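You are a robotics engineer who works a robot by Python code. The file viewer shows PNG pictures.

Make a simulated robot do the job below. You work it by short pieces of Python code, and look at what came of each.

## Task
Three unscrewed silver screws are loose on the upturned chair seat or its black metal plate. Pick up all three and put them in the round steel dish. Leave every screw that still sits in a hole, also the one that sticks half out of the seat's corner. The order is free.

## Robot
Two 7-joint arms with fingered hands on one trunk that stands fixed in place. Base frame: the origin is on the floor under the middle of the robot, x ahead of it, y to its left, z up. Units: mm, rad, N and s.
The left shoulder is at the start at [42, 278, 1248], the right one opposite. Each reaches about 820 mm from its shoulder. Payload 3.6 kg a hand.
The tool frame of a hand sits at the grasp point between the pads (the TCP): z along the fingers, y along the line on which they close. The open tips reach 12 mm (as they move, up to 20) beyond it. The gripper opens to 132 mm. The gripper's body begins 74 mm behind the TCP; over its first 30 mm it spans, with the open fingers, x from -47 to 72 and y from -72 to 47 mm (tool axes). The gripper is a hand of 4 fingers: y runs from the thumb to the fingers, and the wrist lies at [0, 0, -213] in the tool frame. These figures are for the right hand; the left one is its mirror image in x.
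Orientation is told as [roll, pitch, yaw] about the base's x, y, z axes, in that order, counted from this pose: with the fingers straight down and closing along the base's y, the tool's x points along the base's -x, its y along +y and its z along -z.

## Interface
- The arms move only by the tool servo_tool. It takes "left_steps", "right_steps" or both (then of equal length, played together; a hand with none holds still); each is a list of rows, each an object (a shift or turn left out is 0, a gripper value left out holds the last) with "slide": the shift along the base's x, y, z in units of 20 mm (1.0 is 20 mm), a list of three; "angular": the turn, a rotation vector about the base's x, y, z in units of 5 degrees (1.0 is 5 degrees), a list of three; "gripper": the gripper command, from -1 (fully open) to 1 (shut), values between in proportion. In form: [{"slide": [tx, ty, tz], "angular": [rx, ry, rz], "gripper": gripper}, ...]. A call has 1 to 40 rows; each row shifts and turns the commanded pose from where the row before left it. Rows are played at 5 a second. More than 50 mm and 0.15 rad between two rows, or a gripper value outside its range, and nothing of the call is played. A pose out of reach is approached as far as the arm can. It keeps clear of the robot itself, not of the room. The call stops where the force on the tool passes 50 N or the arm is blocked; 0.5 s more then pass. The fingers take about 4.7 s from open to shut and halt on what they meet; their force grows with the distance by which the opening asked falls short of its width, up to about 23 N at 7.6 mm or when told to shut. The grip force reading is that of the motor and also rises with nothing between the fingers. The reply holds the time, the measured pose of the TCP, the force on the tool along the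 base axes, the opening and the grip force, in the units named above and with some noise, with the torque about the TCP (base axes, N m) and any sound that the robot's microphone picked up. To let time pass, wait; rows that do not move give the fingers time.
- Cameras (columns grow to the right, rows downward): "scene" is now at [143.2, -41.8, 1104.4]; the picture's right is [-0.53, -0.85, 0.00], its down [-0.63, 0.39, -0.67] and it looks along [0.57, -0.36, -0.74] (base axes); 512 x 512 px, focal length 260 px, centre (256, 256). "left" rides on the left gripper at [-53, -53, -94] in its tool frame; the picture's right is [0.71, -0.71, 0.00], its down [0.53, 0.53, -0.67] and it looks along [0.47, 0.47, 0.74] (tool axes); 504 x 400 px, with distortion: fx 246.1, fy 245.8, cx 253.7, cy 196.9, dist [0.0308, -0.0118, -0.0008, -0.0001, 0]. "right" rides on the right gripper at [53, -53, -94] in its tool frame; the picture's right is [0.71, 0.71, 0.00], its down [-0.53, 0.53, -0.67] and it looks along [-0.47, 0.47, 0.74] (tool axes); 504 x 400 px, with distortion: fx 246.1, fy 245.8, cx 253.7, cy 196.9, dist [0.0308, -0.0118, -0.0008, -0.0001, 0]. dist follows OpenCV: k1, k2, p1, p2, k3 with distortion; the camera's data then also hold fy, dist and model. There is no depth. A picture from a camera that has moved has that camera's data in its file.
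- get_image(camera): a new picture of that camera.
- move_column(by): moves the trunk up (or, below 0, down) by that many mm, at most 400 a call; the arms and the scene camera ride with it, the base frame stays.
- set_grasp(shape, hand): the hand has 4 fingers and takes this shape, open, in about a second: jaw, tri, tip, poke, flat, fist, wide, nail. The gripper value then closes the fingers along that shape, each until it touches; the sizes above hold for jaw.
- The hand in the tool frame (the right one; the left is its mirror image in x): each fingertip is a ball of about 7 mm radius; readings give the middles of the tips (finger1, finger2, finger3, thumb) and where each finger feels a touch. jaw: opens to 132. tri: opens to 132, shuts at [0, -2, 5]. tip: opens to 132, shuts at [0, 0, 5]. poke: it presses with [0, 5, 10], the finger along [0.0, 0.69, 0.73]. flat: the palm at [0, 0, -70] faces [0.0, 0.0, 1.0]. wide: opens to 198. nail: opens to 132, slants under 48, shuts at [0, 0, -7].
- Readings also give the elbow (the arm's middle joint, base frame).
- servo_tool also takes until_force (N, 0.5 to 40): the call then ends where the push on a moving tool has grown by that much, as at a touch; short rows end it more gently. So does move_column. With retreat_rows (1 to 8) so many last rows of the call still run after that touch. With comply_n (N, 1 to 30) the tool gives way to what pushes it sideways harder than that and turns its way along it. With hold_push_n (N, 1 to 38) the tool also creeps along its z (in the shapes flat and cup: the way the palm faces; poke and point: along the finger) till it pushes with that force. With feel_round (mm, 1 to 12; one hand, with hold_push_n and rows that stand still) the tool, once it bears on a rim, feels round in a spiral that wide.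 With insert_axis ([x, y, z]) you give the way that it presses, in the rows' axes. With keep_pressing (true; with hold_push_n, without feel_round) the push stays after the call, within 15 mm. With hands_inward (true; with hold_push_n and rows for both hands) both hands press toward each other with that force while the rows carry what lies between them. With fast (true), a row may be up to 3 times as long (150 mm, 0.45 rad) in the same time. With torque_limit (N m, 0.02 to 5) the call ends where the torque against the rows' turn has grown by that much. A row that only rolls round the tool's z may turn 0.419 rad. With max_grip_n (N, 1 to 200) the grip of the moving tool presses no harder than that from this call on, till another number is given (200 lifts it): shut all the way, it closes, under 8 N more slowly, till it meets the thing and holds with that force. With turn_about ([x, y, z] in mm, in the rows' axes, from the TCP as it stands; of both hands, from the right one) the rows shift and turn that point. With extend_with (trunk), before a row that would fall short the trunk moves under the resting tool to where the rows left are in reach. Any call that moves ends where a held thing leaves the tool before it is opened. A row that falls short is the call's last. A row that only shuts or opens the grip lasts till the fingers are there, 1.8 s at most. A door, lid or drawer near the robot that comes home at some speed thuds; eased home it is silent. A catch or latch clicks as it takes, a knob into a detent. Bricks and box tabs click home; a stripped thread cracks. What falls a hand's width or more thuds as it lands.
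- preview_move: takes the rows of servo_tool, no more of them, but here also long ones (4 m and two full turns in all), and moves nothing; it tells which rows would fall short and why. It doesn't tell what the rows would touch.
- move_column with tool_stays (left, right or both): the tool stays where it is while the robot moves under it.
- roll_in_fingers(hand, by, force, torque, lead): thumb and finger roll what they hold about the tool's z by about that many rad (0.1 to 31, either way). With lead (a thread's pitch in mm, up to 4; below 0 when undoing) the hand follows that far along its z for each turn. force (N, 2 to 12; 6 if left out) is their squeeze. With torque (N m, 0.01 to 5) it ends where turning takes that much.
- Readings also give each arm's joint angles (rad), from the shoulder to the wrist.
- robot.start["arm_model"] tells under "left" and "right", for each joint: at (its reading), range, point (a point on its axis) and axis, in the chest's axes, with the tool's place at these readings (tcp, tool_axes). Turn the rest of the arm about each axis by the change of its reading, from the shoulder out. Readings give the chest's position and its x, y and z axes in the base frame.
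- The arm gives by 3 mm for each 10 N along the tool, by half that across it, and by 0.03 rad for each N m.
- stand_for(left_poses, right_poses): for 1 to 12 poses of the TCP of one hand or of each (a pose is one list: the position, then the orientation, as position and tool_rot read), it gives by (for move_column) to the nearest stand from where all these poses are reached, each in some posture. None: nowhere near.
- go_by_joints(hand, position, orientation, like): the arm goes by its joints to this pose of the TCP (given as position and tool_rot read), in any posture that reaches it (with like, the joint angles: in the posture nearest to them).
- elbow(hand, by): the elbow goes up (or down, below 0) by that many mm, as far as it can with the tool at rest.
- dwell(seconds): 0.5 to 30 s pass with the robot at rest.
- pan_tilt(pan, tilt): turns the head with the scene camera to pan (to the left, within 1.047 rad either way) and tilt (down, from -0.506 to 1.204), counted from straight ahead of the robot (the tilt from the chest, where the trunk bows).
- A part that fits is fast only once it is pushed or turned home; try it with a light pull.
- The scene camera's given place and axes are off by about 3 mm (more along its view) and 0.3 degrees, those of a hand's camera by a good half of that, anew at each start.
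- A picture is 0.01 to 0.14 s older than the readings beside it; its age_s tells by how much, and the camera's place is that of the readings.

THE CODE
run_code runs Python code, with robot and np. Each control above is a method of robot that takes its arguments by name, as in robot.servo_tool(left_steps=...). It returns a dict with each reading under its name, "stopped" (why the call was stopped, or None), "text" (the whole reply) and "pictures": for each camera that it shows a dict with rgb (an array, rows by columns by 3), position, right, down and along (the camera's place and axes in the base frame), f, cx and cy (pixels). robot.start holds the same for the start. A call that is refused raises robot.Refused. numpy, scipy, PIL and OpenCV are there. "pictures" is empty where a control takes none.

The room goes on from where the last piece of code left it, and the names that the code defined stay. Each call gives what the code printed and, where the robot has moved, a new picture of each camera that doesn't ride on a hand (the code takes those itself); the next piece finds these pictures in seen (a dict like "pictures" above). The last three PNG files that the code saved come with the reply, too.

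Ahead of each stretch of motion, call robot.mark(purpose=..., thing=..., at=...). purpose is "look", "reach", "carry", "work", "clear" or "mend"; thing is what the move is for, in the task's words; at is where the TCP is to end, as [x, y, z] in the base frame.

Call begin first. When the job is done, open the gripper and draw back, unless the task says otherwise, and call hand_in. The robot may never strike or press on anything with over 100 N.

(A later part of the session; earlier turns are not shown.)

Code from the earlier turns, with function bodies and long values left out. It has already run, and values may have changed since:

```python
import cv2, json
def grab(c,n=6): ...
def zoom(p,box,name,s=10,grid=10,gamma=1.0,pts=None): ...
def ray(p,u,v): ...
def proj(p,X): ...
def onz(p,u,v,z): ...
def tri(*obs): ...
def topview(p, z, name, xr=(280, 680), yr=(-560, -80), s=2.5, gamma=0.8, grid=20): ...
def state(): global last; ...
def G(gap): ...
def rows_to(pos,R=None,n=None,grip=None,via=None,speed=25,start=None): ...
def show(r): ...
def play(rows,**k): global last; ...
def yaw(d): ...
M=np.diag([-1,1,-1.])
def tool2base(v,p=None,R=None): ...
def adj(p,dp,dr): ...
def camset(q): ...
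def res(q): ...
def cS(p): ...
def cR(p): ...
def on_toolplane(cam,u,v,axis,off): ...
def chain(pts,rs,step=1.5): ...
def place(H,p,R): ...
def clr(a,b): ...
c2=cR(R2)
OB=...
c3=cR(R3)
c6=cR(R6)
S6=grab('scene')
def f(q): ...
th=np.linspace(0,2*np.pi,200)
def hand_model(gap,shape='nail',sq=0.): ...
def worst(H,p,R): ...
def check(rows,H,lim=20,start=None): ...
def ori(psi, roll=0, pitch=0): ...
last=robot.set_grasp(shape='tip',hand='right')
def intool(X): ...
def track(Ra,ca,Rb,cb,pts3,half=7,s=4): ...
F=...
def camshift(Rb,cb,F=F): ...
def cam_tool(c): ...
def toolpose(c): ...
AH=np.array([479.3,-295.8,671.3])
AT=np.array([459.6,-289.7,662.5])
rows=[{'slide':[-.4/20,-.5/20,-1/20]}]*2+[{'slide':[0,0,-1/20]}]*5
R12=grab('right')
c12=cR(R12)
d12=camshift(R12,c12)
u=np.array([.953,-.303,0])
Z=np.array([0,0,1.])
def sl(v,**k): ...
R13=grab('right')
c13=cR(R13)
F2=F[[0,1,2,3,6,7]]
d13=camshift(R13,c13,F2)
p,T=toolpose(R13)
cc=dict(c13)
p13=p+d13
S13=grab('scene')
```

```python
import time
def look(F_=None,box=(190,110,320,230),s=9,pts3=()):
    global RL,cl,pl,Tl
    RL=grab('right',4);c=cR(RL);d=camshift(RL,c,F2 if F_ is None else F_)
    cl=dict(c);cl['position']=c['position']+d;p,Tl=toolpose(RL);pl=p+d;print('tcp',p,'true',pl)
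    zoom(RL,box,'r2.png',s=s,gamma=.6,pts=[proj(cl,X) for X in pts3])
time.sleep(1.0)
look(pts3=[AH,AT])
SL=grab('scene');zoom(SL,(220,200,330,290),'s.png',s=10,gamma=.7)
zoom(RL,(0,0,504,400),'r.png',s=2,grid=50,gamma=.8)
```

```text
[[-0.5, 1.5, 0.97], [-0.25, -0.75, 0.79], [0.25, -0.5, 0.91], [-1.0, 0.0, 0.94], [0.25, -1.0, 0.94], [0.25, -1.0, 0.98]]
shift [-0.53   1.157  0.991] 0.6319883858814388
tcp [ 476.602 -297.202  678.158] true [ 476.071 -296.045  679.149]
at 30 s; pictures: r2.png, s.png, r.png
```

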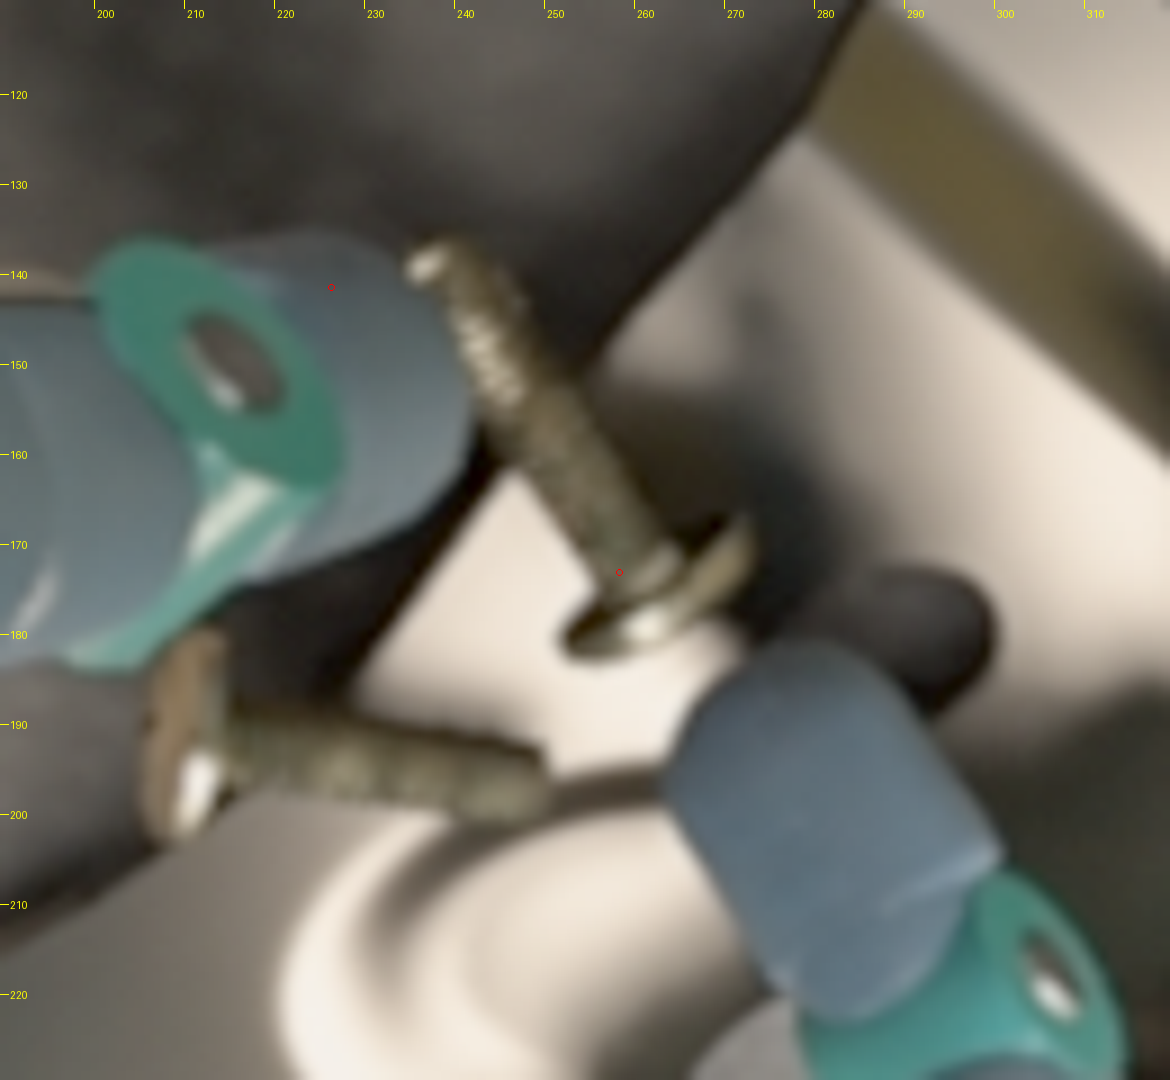

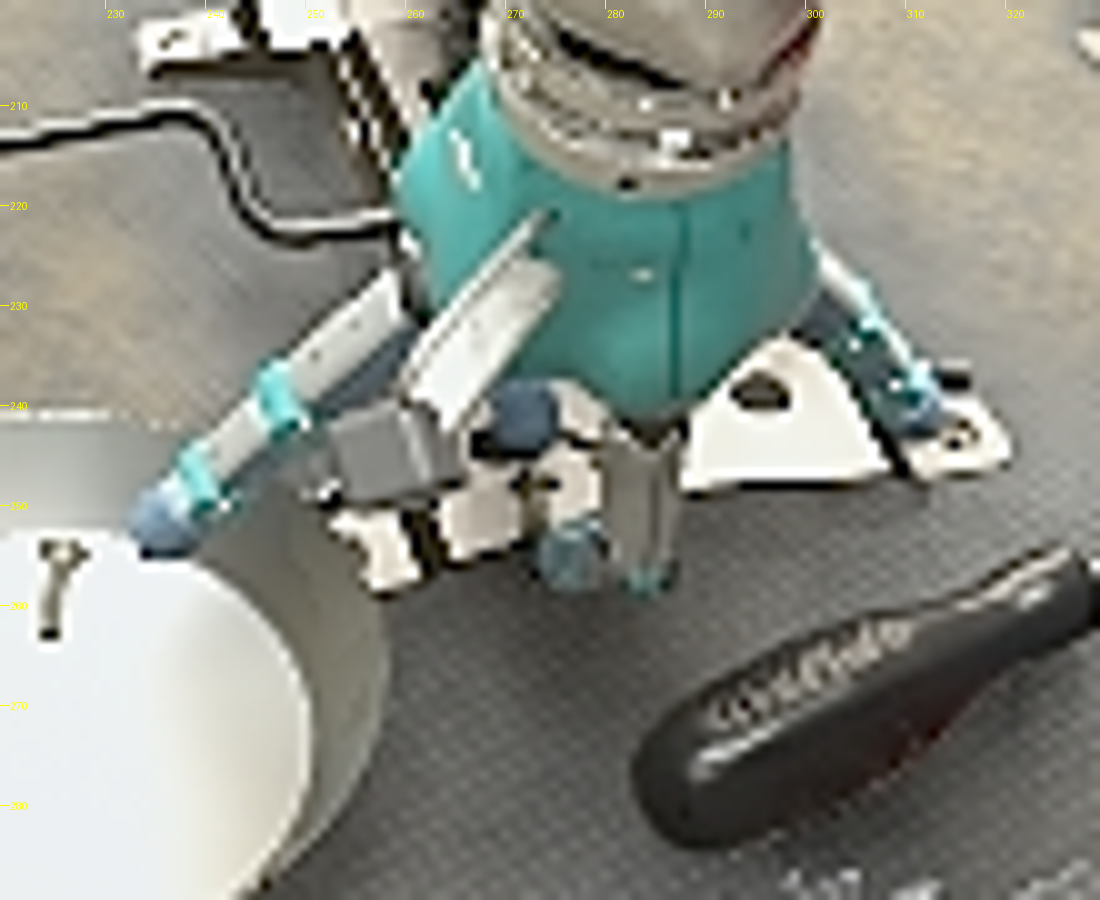

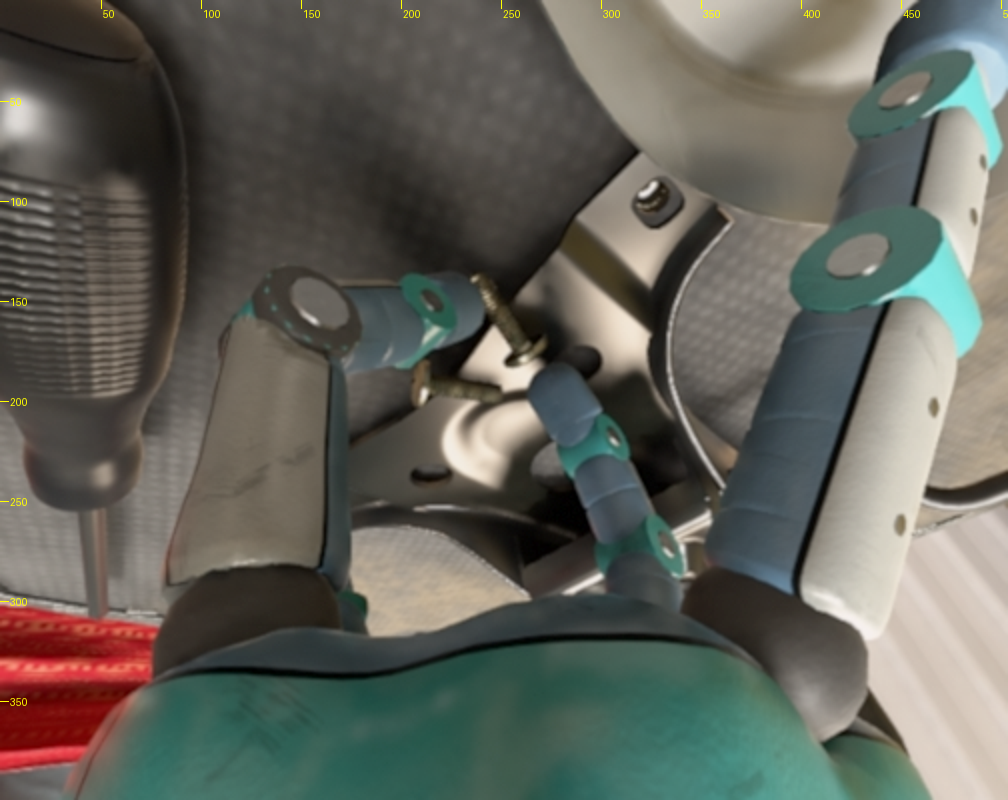

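```python
AH=onz(cl,262.7,176,671.5);AT=onz(cl,238.3,137.7,665);print(AH,AT,np.linalg.norm(AH-AT))
a2=(AH-AT)[:2];a2/=np.linalg.norm(a2);az=np.degrees(np.arctan2(a2[1],a2[0]));print(az)
DC=np.array([482,-166.8])
OB['dish']=np.vstack([np.c_[DC[0]+rr*np.cos(th),DC[1]+rr*np.sin(th),np.full(200,zz),np.full(200,.7)] for rr,zz in zip(np.linspace(60,75,10),np.linspace(661.5,689,10))])
OB['C']=chain([(522,-192,667),(504,-180,664)],[7,3])
OB['B']=chain([(462.3,-319,668.5),(466,-318.4,668.5),(485,-315.2,668.2)],[7,3,2.6])
mid=np.r_[(AH+AT)[:2]/2+.6*a2,670.7]
for psi in(-123,-120,-117):
  for pit in(2,4,5,6):
    R=ori(psi,8,pit);pp=mid-R.apply(M@np.array([0,0,4.7]))
    o=[]
    for sq,g in((0,33),(1,24)):
        H=hand_model(g,'tip',sq);P_=place(H,pp,R)
        o.append(({k:round(v,1) for k,v in worst(H,pp,R).items() if v<12},round(P_['f3'][0,2]-7,1)))
    print(psi,pit,o)
```

```text
[ 482.286 -296.594  671.5  ] [ 463.229 -284.134  665.   ] 23.678485063462784
-33.17657239920256
-123 2 [({('f2', 'B'): 5.0, ('f1', 'dish'): 4.6, ('f3', 'handle'): 11.1}, np.float64(673.9)), ({('f2', 'B'): 5.4, ('f1', 'dish'): -2.8}, np.float64(666.3))]
-123 4 [({('f2', 'B'): 4.9, ('f1', 'dish'): 6.0, ('f3', 'handle'): 10.8}, np.float64(670.6)), ({('f2', 'B'): 5.3, ('f1', 'dish'): -1.5}, np.float64(663.3))]
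-123 5 [({('f2', 'B'): 4.8, ('f1', 'dish'): 6.6, ('f3', 'handle'): 10.7}, np.float64(668.9)), ({('f2', 'B'): 5.3, ('f1', 'dish'): -0.8}, np.float64(661.8))]
-123 6 [({('f2', 'B'): 4.8, ('f1', 'dish'): 7.3, ('f3', 'handle'): 10.8}, np.float64(667.2)), ({('f2', 'B'): 5.3, ('f1', 'dish'): -0.1}, np.float64(660.3))]
-120 2 [({('f2', 'B'): 6.1, ('f1', 'dish'): 8.6, ('f1', 'C'): 11.4}, np.float64(673.9)), ({('f2', 'B'): 6.3, ('f1', 'dish'): 0.9}, np.float64(666.3))]
-120 4 [({('f2', 'B'): 6.0, ('f1', 'dish'): 10.1}, np.float64(670.6)), ({('f2', 'B'): 6.2, ('f1', 'dish'): 2.1}, np.float64(663.3))]
-120 5 [({('f2', 'B'): 6.0, ('f1', 'dish'): 10.7}, np.float64(668.9)), ({('f2', 'B'): 6.2, ('f1', 'dish'): 2.8}, np.float64(661.8))]
-120 6 [({('f2', 'B'): 5.9, ('f1', 'dish'): 11.4}, np.float64(667.2)), ({('f2', 'B'): 6.2, ('f1', 'dish'): 3.3}, np.float64(660.3))]
-117 2 [({('f2', 'B'): 7.3, ('f1', 'C'): 11.0}, np.float64(673.9)), ({('f2', 'B'): 7.2, ('f1', 'dish'): 4.2}, np.float64(666.3))]
-117 4 [({('f2', 'B'): 7.2}, np.float64(670.6)), ({('f2', 'B'): 7.2, ('f1', 'dish'): 5.5}, np.float64(663.3))]
-117 5 [({('f2', 'B'): 7.1}, np.float64(668.9)), ({('f2', 'B'): 7.1, ('f1', 'dish'): 6.1}, np.float64(661.8))]
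-117 6 [({('f2', 'B'): 7.1}, np.float64(667.2)), ({('f2', 'B'): 7.1, ('f1', 'dish'): 6.8}, np.float64(660.3))]
at 30 s; pictures: none, as the robot has not moved
```

```python
RA=ori(-120,8,4);mid=np.r_[(AH+AT)[:2]/2+.6*a2+[.4,.65],671.6];pA=mid-RA.apply(M@np.array([0,0,4.7]));print(pA)
robot.mark(purpose="reach",thing="second loose silver screw, on the plate's edge",at=pA.tolist())
rows=[{'gripper':G(33)}]+rows_to(pA,RA,n=5,start=(pl,state()[1]))
r=play(rows);time.sleep(.5)
look(pts3=[AH,AT]);print(Tl.T@(AH-pl),Tl.T@(AT-pl))
```

```text
[ 472.931 -289.997  676.243]
stopped: None
time_s: 31.7
right_position: [473.3, -289.5, 675.4]
right_tool_rot: [0.146, 0.065, -2.086]
right_contact_force: [-1.0, -0.5, 1.2]
right_wrist_torque: [-0.05, 0.0, 0.01]
right_finger_gap: 33.8
right_finger_force: 0.1
right_shape: tip
right_fingertips: [[96.9, -1.0, -10.7], [0.4, 22.6, 5.0], [-95.6, 0.4, -10.0], [0.0, -22.8, 4.6]]
right_touch: [-, [-4.2, 22.2, 12.9], -, [-4.4, -24.0, 12.2]]
right_joint angles: [0.419, 0.4, -0.532, 1.161, 0.482, -1.216, 0.944]
right_elbow: [178.0, -379.5, 973.7]
right joints allow a turn about the tool's z of: [2.618, -4.538]
chest position: [3.1, 0.3, 1229.1]
[[-1.0, 1.5, 0.95], [-0.75, -1.25, 0.66], [-0.75, -2.0, 0.67], [-1.0, 0.5, 0.76], [-0.75, -1.0, 0.91], [-0.5, -1.25, 0.99]]
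shift [-0.239  2.222  2.369] 0.5091297096213895
tcp [ 472.381 -290.808  675.713] true [ 472.142 -288.587  678.081]
[-2.363 11.718  8.212] [ -1.397 -11.717  11.45 ]
at 32 s; pictures: scene, r2.png
```

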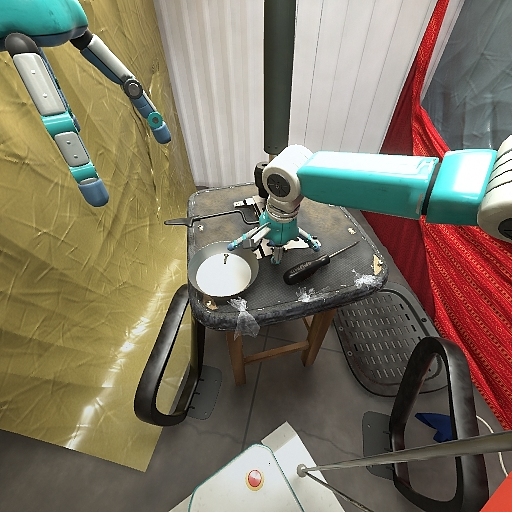

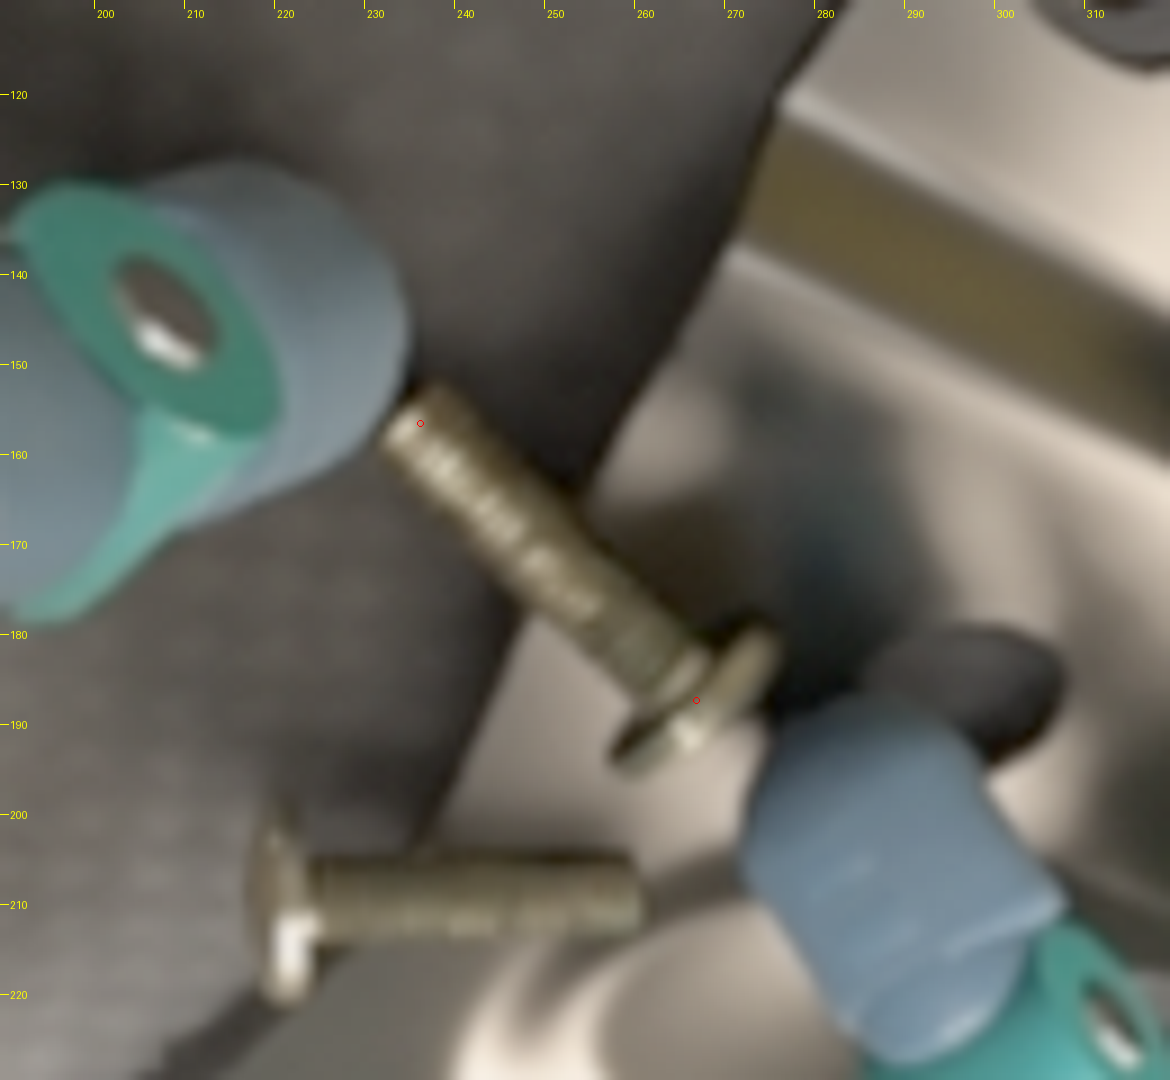

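```python
r=play([{'gripper':1.0},{}],max_grip_n=4,hold_push_n=2)
time.sleep(.3)
RL=grab('right',4);zoom(RL,(190,110,320,230),'r2.png',s=9,gamma=.6)
```

```text
stopped: None
time_s: 34.0
right_position: [472.2, -290.6, 677.2]
right_tool_rot: [0.144, 0.065, -2.086]
right_contact_force: [-1.2, 1.4, 2.0]
right_mean force: [-1.15, 1.32, 2.18]
right_wrist_torque: [0.03, 0.0, 0.01]
right_finger_gap: 12.1
right_finger_force: 3.9
right_shape: tip
right_fingertips: [[87.2, 0.4, -2.6], [-0.5, 18.9, 4.9], [-88.4, -0.1, -3.3], [0.9, -8.8, 6.6]]
right_touch: [-, [-0.6, 15.1, 6.5], -, [-0.6, -8.9, 10.5]]
right_joint angles: [0.417, 0.403, -0.531, 1.169, 0.483, -1.222, 0.942]
right_elbow: [176.6, -378.4, 973.8]
right joints allow a turn about the tool's z of: [2.618, -4.538]
chest position: [2.9, 0.4, 1229.1]
at 34 s; pictures: scene, r2.png
```

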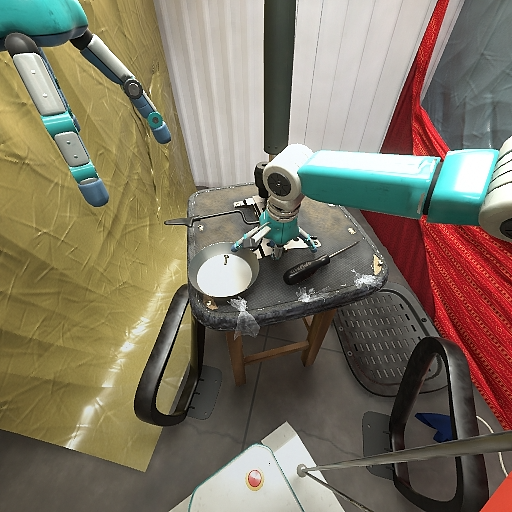

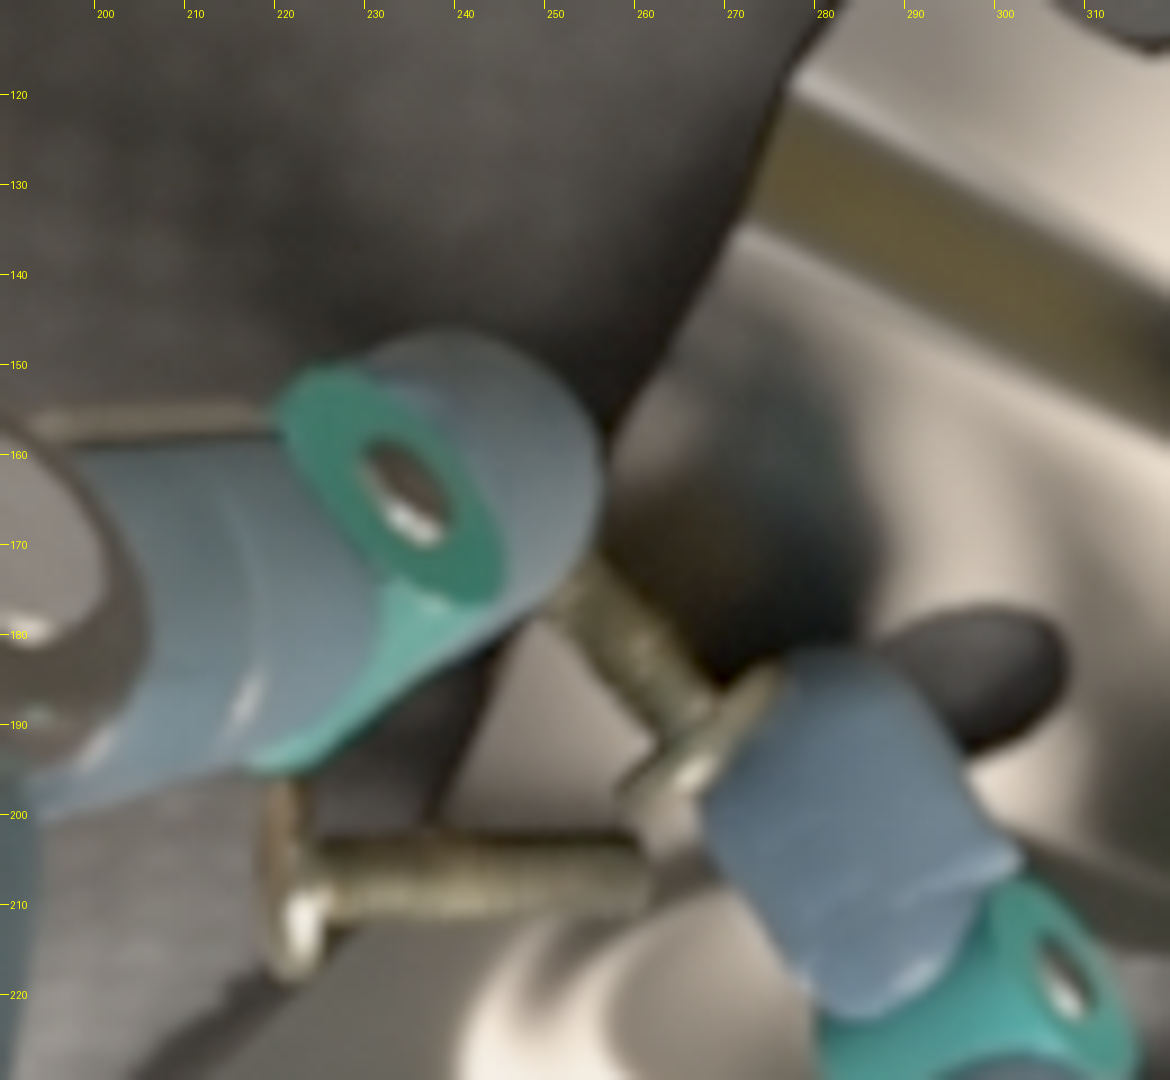

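```python
robot.mark(purpose="carry",thing="second silver screw to the steel dish",at=[472,-290,689])
r=play([sl(2*Z),sl(3*Z),sl(3*Z),sl(4*Z)])
RL=grab('right',3);zoom(RL,(190,110,320,230),'r2.png',s=9,gamma=.6)
SL=grab('scene');zoom(SL,(220,200,330,290),'s.png',s=10,gamma=.7)
```

```text
stopped: stopped in row 4 (right hand): the held thing left the tool; the commanded pose is now the measured one
time_s: 35.5
right_position: [471.3, -289.7, 688.5]
right_tool_rot: [0.144, 0.065, -2.086]
right_contact_force: [-0.7, -0.5, 0.3]
right_wrist_torque: [0.03, 0.01, 0.02]
right_finger_gap: 4.9
right_finger_force: 0.0
right_shape: tip
right_fingertips: [[89.5, -0.3, -2.5], [0.3, 9.6, 4.0], [-87.6, -0.5, -3.0], [-0.4, -3.1, 3.9]]
right_joint angles: [0.41, 0.419, -0.524, 1.225, 0.487, -1.264, 0.955]
right_elbow: [174.4, -385.5, 976.1]
right joints allow a turn about the tool's z of: [2.618, -4.538]
chest position: [3.2, 0.2, 1229.1]
stopped in row 4 (right hand): the held thing left the tool; the commanded pose is now the measured one
at 36 s; pictures: scene, r2.png, s.png
```

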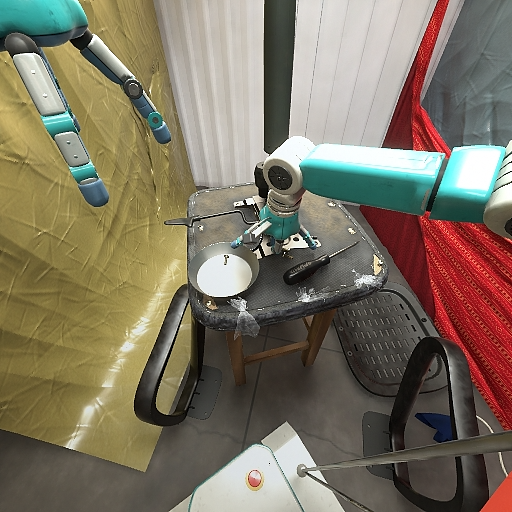

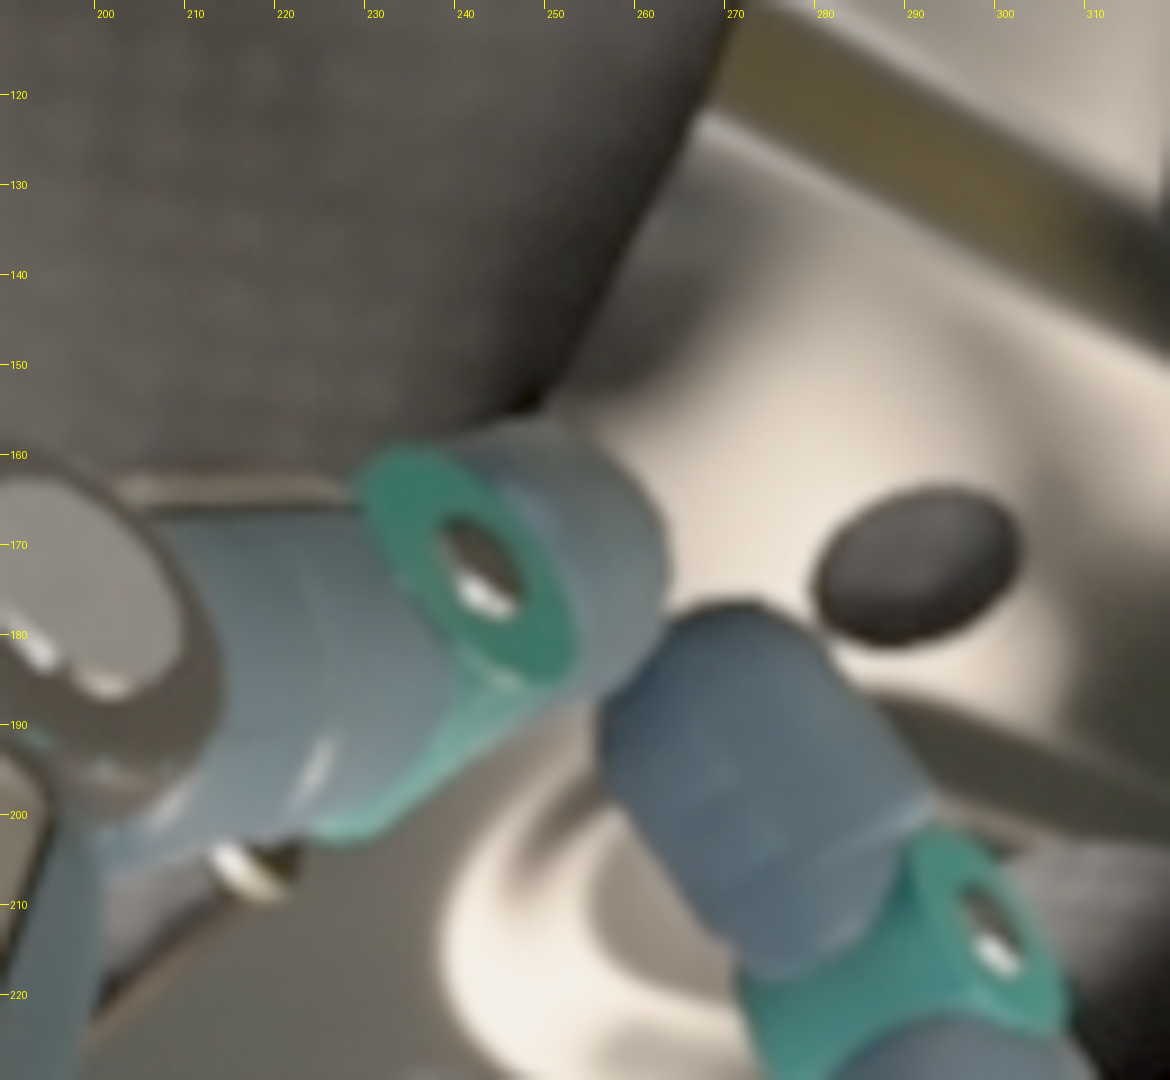

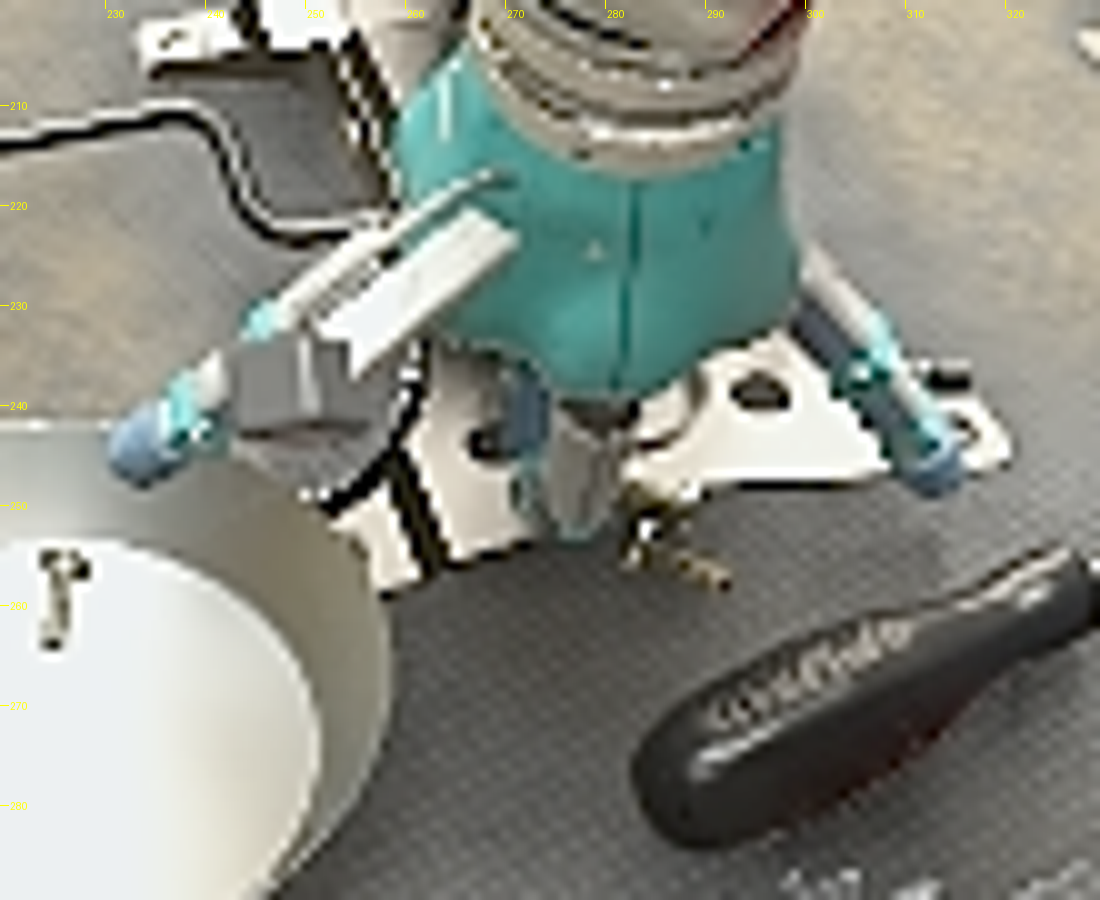

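```python
time.sleep(1)
SL=grab('scene');RL=grab('right',4);csl=cS(SL)
print({k:v for k,v in SL.items() if k!='rgb'})
zoom(SL,(262,235,312,272),'s.png',s=22,gamma=.7,grid=5)
zoom(RL,(0,0,504,400),'r.png',s=2,grid=50,gamma=.8)
topview(csl,665,'t.png',xr=(360,560),yr=(-440,-200),s=5,grid=10)
```

```text
{'position': array([ 143.3,  -41.8, 1103.8]), 'right': array([-0.529, -0.849,  0.   ]), 'down': array([-0.629,  0.392, -0.672]), 'along': array([ 0.57 , -0.356, -0.741]), 'f': 260.5, 'cx': 256.0, 'cy': 256.0, 'age_s': 0.02}
at 36 s; pictures: s.png, r.png, t.png
```

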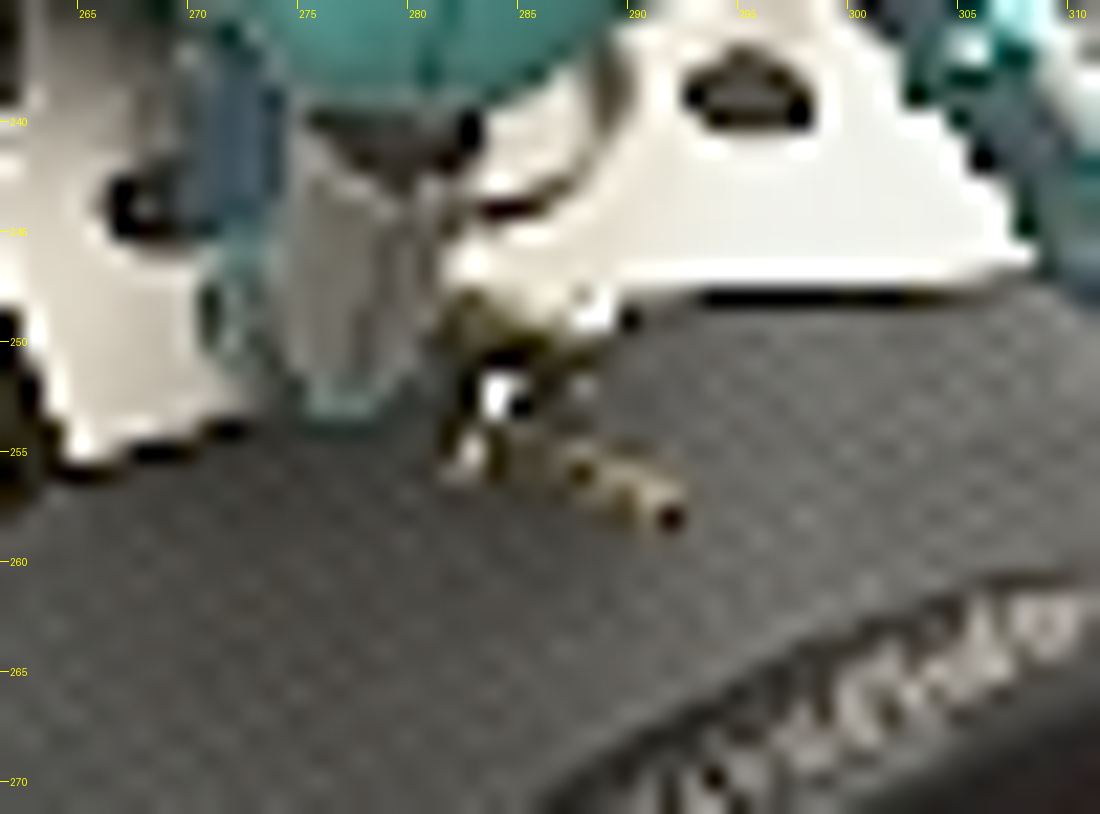

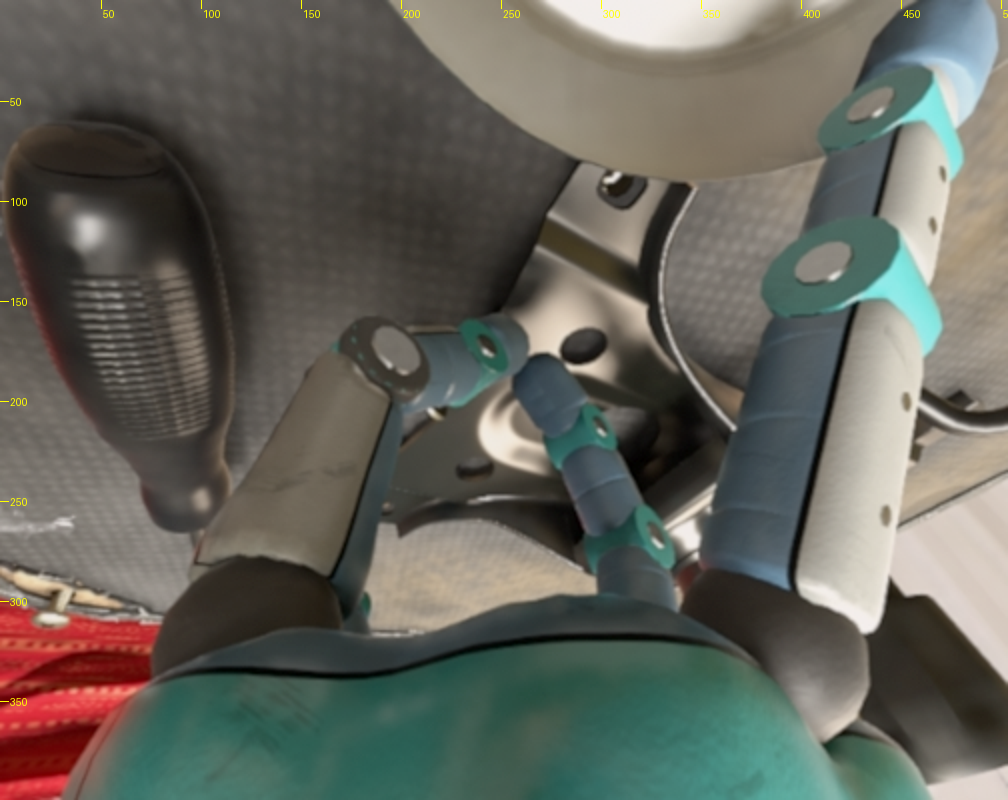

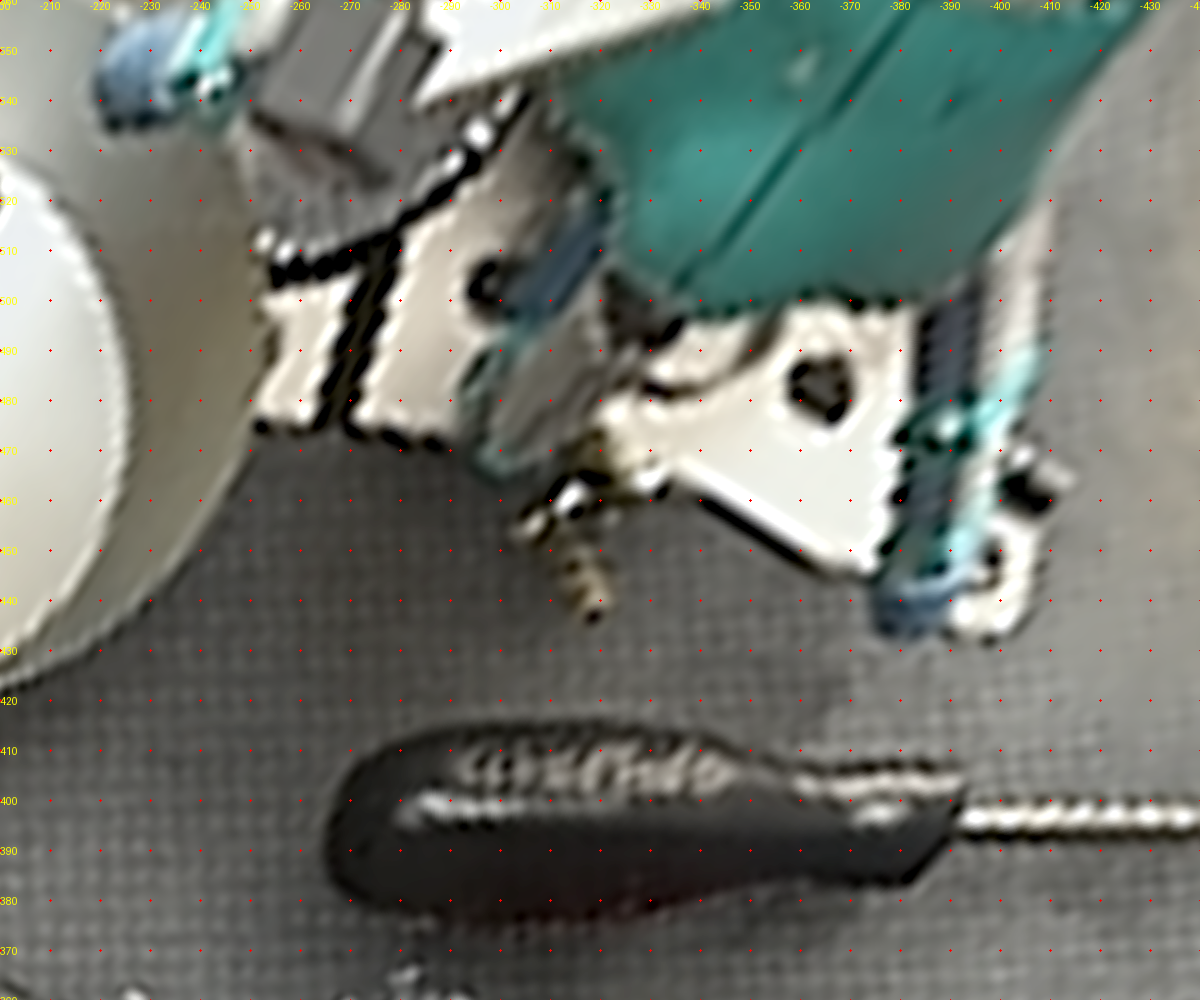

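```python
robot.mark(purpose="mend",thing="second silver screw, slipped onto the seat",at=[456,-315,725])
r=play(rows_to([456,-315,725],yaw(-135),n=6,grip=G(20),via=[[471,-291,722]]),max_grip_n=5)
time.sleep(.5)
R14=grab('right');c14=cR(R14);S14=grab('scene');cs14=cS(S14)
zoom(R14,(0,0,504,400),'r.png',s=2,grid=50,gamma=.8)
zoom(R14,(205,80,305,170),'r2.png',s=11,gamma=.6)
zoom(S14,(262,235,312,272),'s.png',s=22,gamma=.7,grid=5)
```

```text
stopped: None
time_s: 37.2
right_position: [456.1, -317.0, 725.5]
right_tool_rot: [0.001, -0.002, -2.36]
right_contact_force: [0.2, 0.3, -0.4]
right_wrist_torque: [0.04, -0.01, 0.01]
right_finger_gap: 20.6
right_finger_force: 0.0
right_shape: tip
right_fingertips: [[93.3, 1.4, -7.0], [-0.4, 15.9, 4.7], [-95.6, 0.2, -10.3], [0.5, -17.1, 4.9]]
right_joint angles: [0.424, 0.449, -0.403, 1.276, 0.569, -1.511, 1.124]
right_elbow: [180.9, -396.3, 980.9]
right joints allow a turn about the tool's z of: [2.443, -4.538]
chest position: [3.3, 0.2, 1229.1]
at 37 s; pictures: scene, r.png, r2.png, s.png
```

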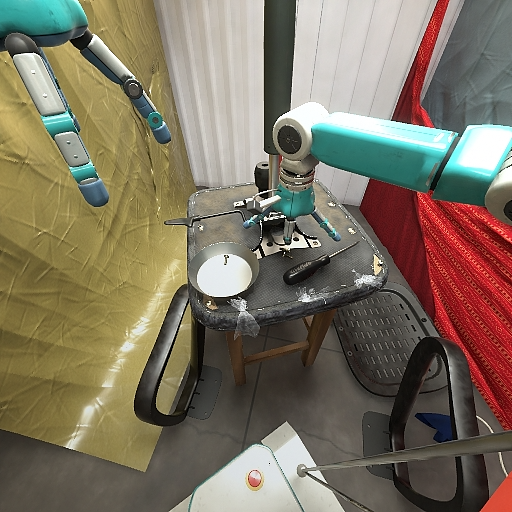

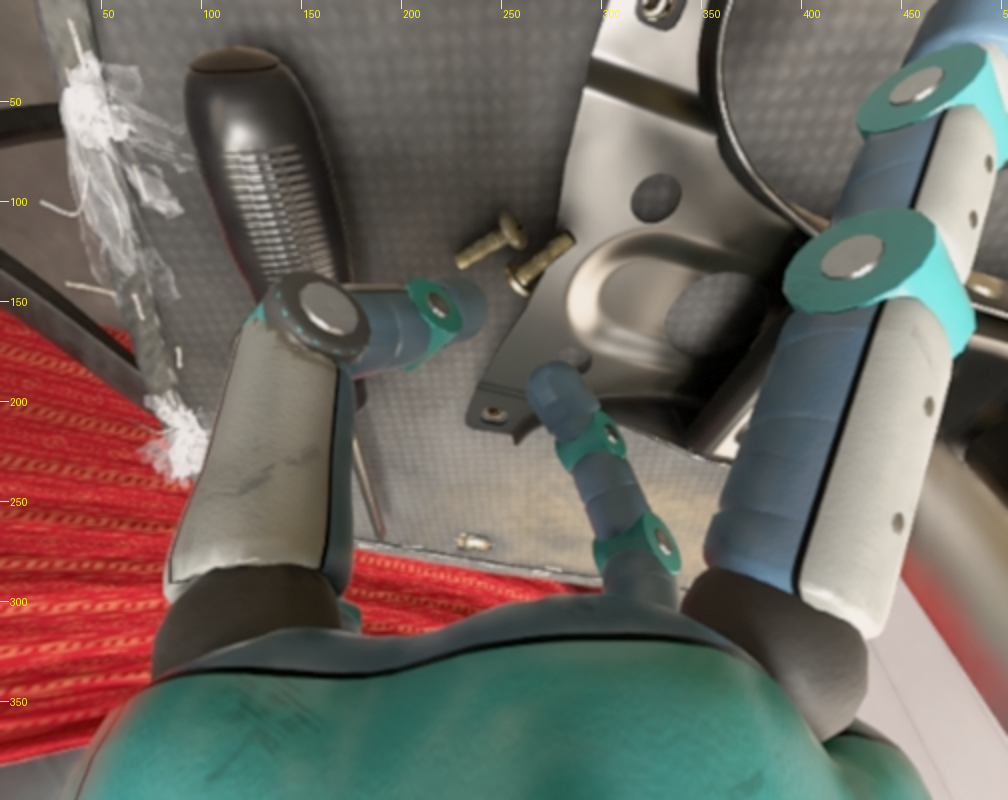

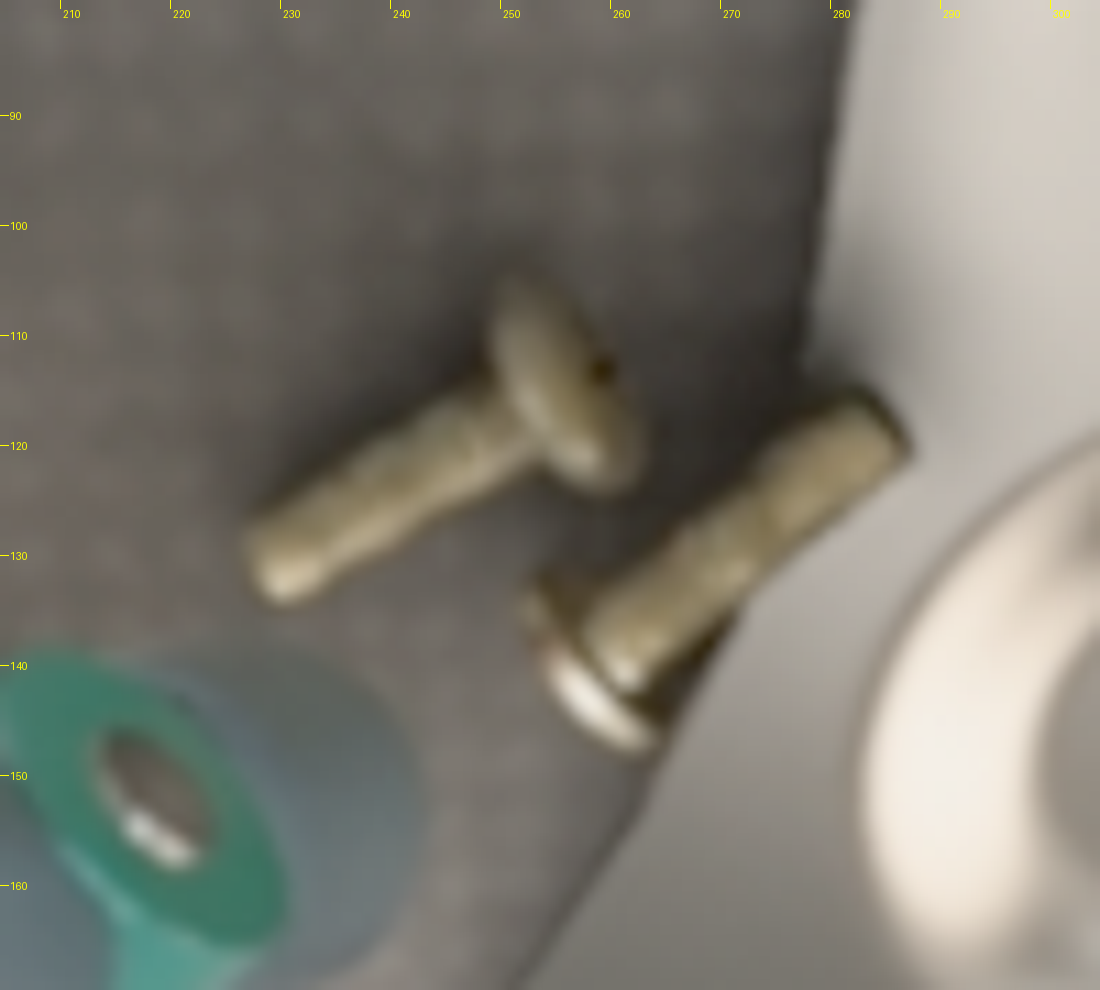

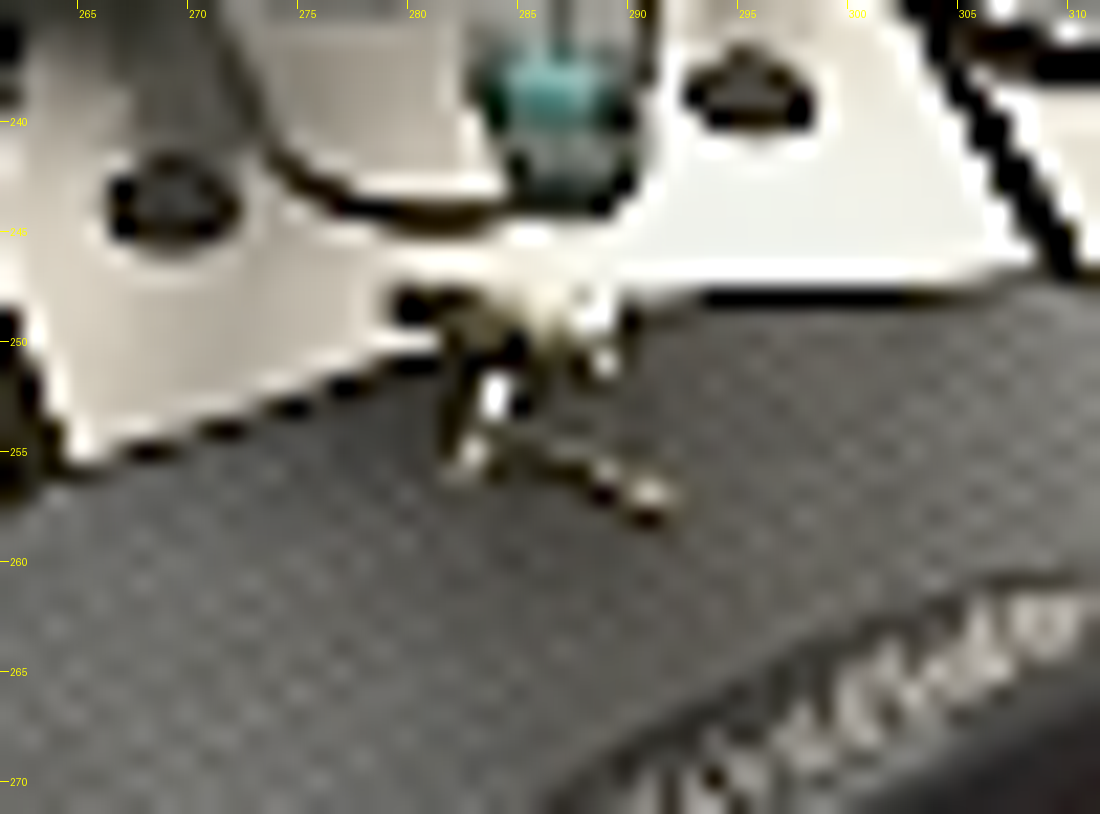

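```python
print('hole1',onz(c14,327.5,98.5,664.7),'earhole',onz(c14,246.5,206.5,661))
print('D head',onz(c14,255.7,114,666.7),tri((c14,255.7,114),(cs14,283.3,253.3)))
print('D end',onz(c14,228.7,131,662.5),tri((c14,228.7,131),(cs14,292,257.7)))
print('E head',onz(c14,258.5,139.7,667.5),tri((c14,258.5,139.7),(cs14,289,249.7)))
print('E end',onz(c14,284.5,118,667.7),tri((c14,284.5,118),(cs14,279.5,248.5)))
rimS2=[(223.5,241.5),(200.5,249.3),(188,270.5),(196.5,290),(220.5,297),(245.7,288),(258.5,266.5),(250.7,250.6),(235.5,242.6)]
a=cv2.cvtColor(S6['rgb'],cv2.COLOR_RGB2GRAY)>225;b=cv2.cvtColor(S14['rgb'],cv2.COLOR_RGB2GRAY)>225
from scipy import ndimage as ni
for m_,S_ in((a,S6),(b,S14)):
    l,_=ni.label(m_);m_=ni.binary_fill_holes(ni.binary_closing(l==l[275,222],iterations=4));cy,cx=ni.center_of_mass(m_);print(cx,cy,m_.sum(),onz(cS(S_),cx,cy,662))
topview(c14,666,'t.png',xr=(410,510),yr=(-380,-270),s=10,grid=10,gamma=.6)
topview(c14,677.5,'t2.png',xr=(330,450),yr=(-500,-240),s=5,grid=10,gamma=.6)
topview(c3,679,'t3.png',xr=(330,450),yr=(-500,-240),s=5,grid=10,gamma=.6)
print('dtip',tri((c2,140,77.5),(c3,104.5,69.5),(c6,153,43),(c14,191,268)))
print('shaft root',tri((c2,313,77.5),(c3,359,131),(c6,332,90)))
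```

```text
hole1 [ 500.784 -300.497  664.7  ] earhole [ 448.228 -397.716  661.   ]
D head [ 456.217 -309.311  666.7  ] (array([ 456.2, -308.1,  669.3]), [0.0, 0.0])
D end [ 437.574 -323.221  662.5  ] (array([ 438.1, -320.8,  664.9]), [1.1, 1.1])
E head [ 458.2   -327.158  667.5  ] (array([ 458.2, -325.8,  669.7]), [0.1, 0.1])
E end [ 474.78  -311.578  667.7  ] (array([ 474.9, -311.4,  667.1]), [0.4, 0.4])
222.36077348066297 274.59889502762434 1810 [ 480.9   -164.361  662.   ]
221.54729327781084 275.38310529446755 1681 [ 479.514 -161.779  662.   ]
dtip (array([ 388.7, -476.6,  675.5]), [0.6, 0.9, 0.7, 1.5])
shaft root (array([ 389.3, -377. ,  678.1]), [0.4, 0.1, 0.4])
at 37 s; pictures: t.png, t2.png, t3.png
```

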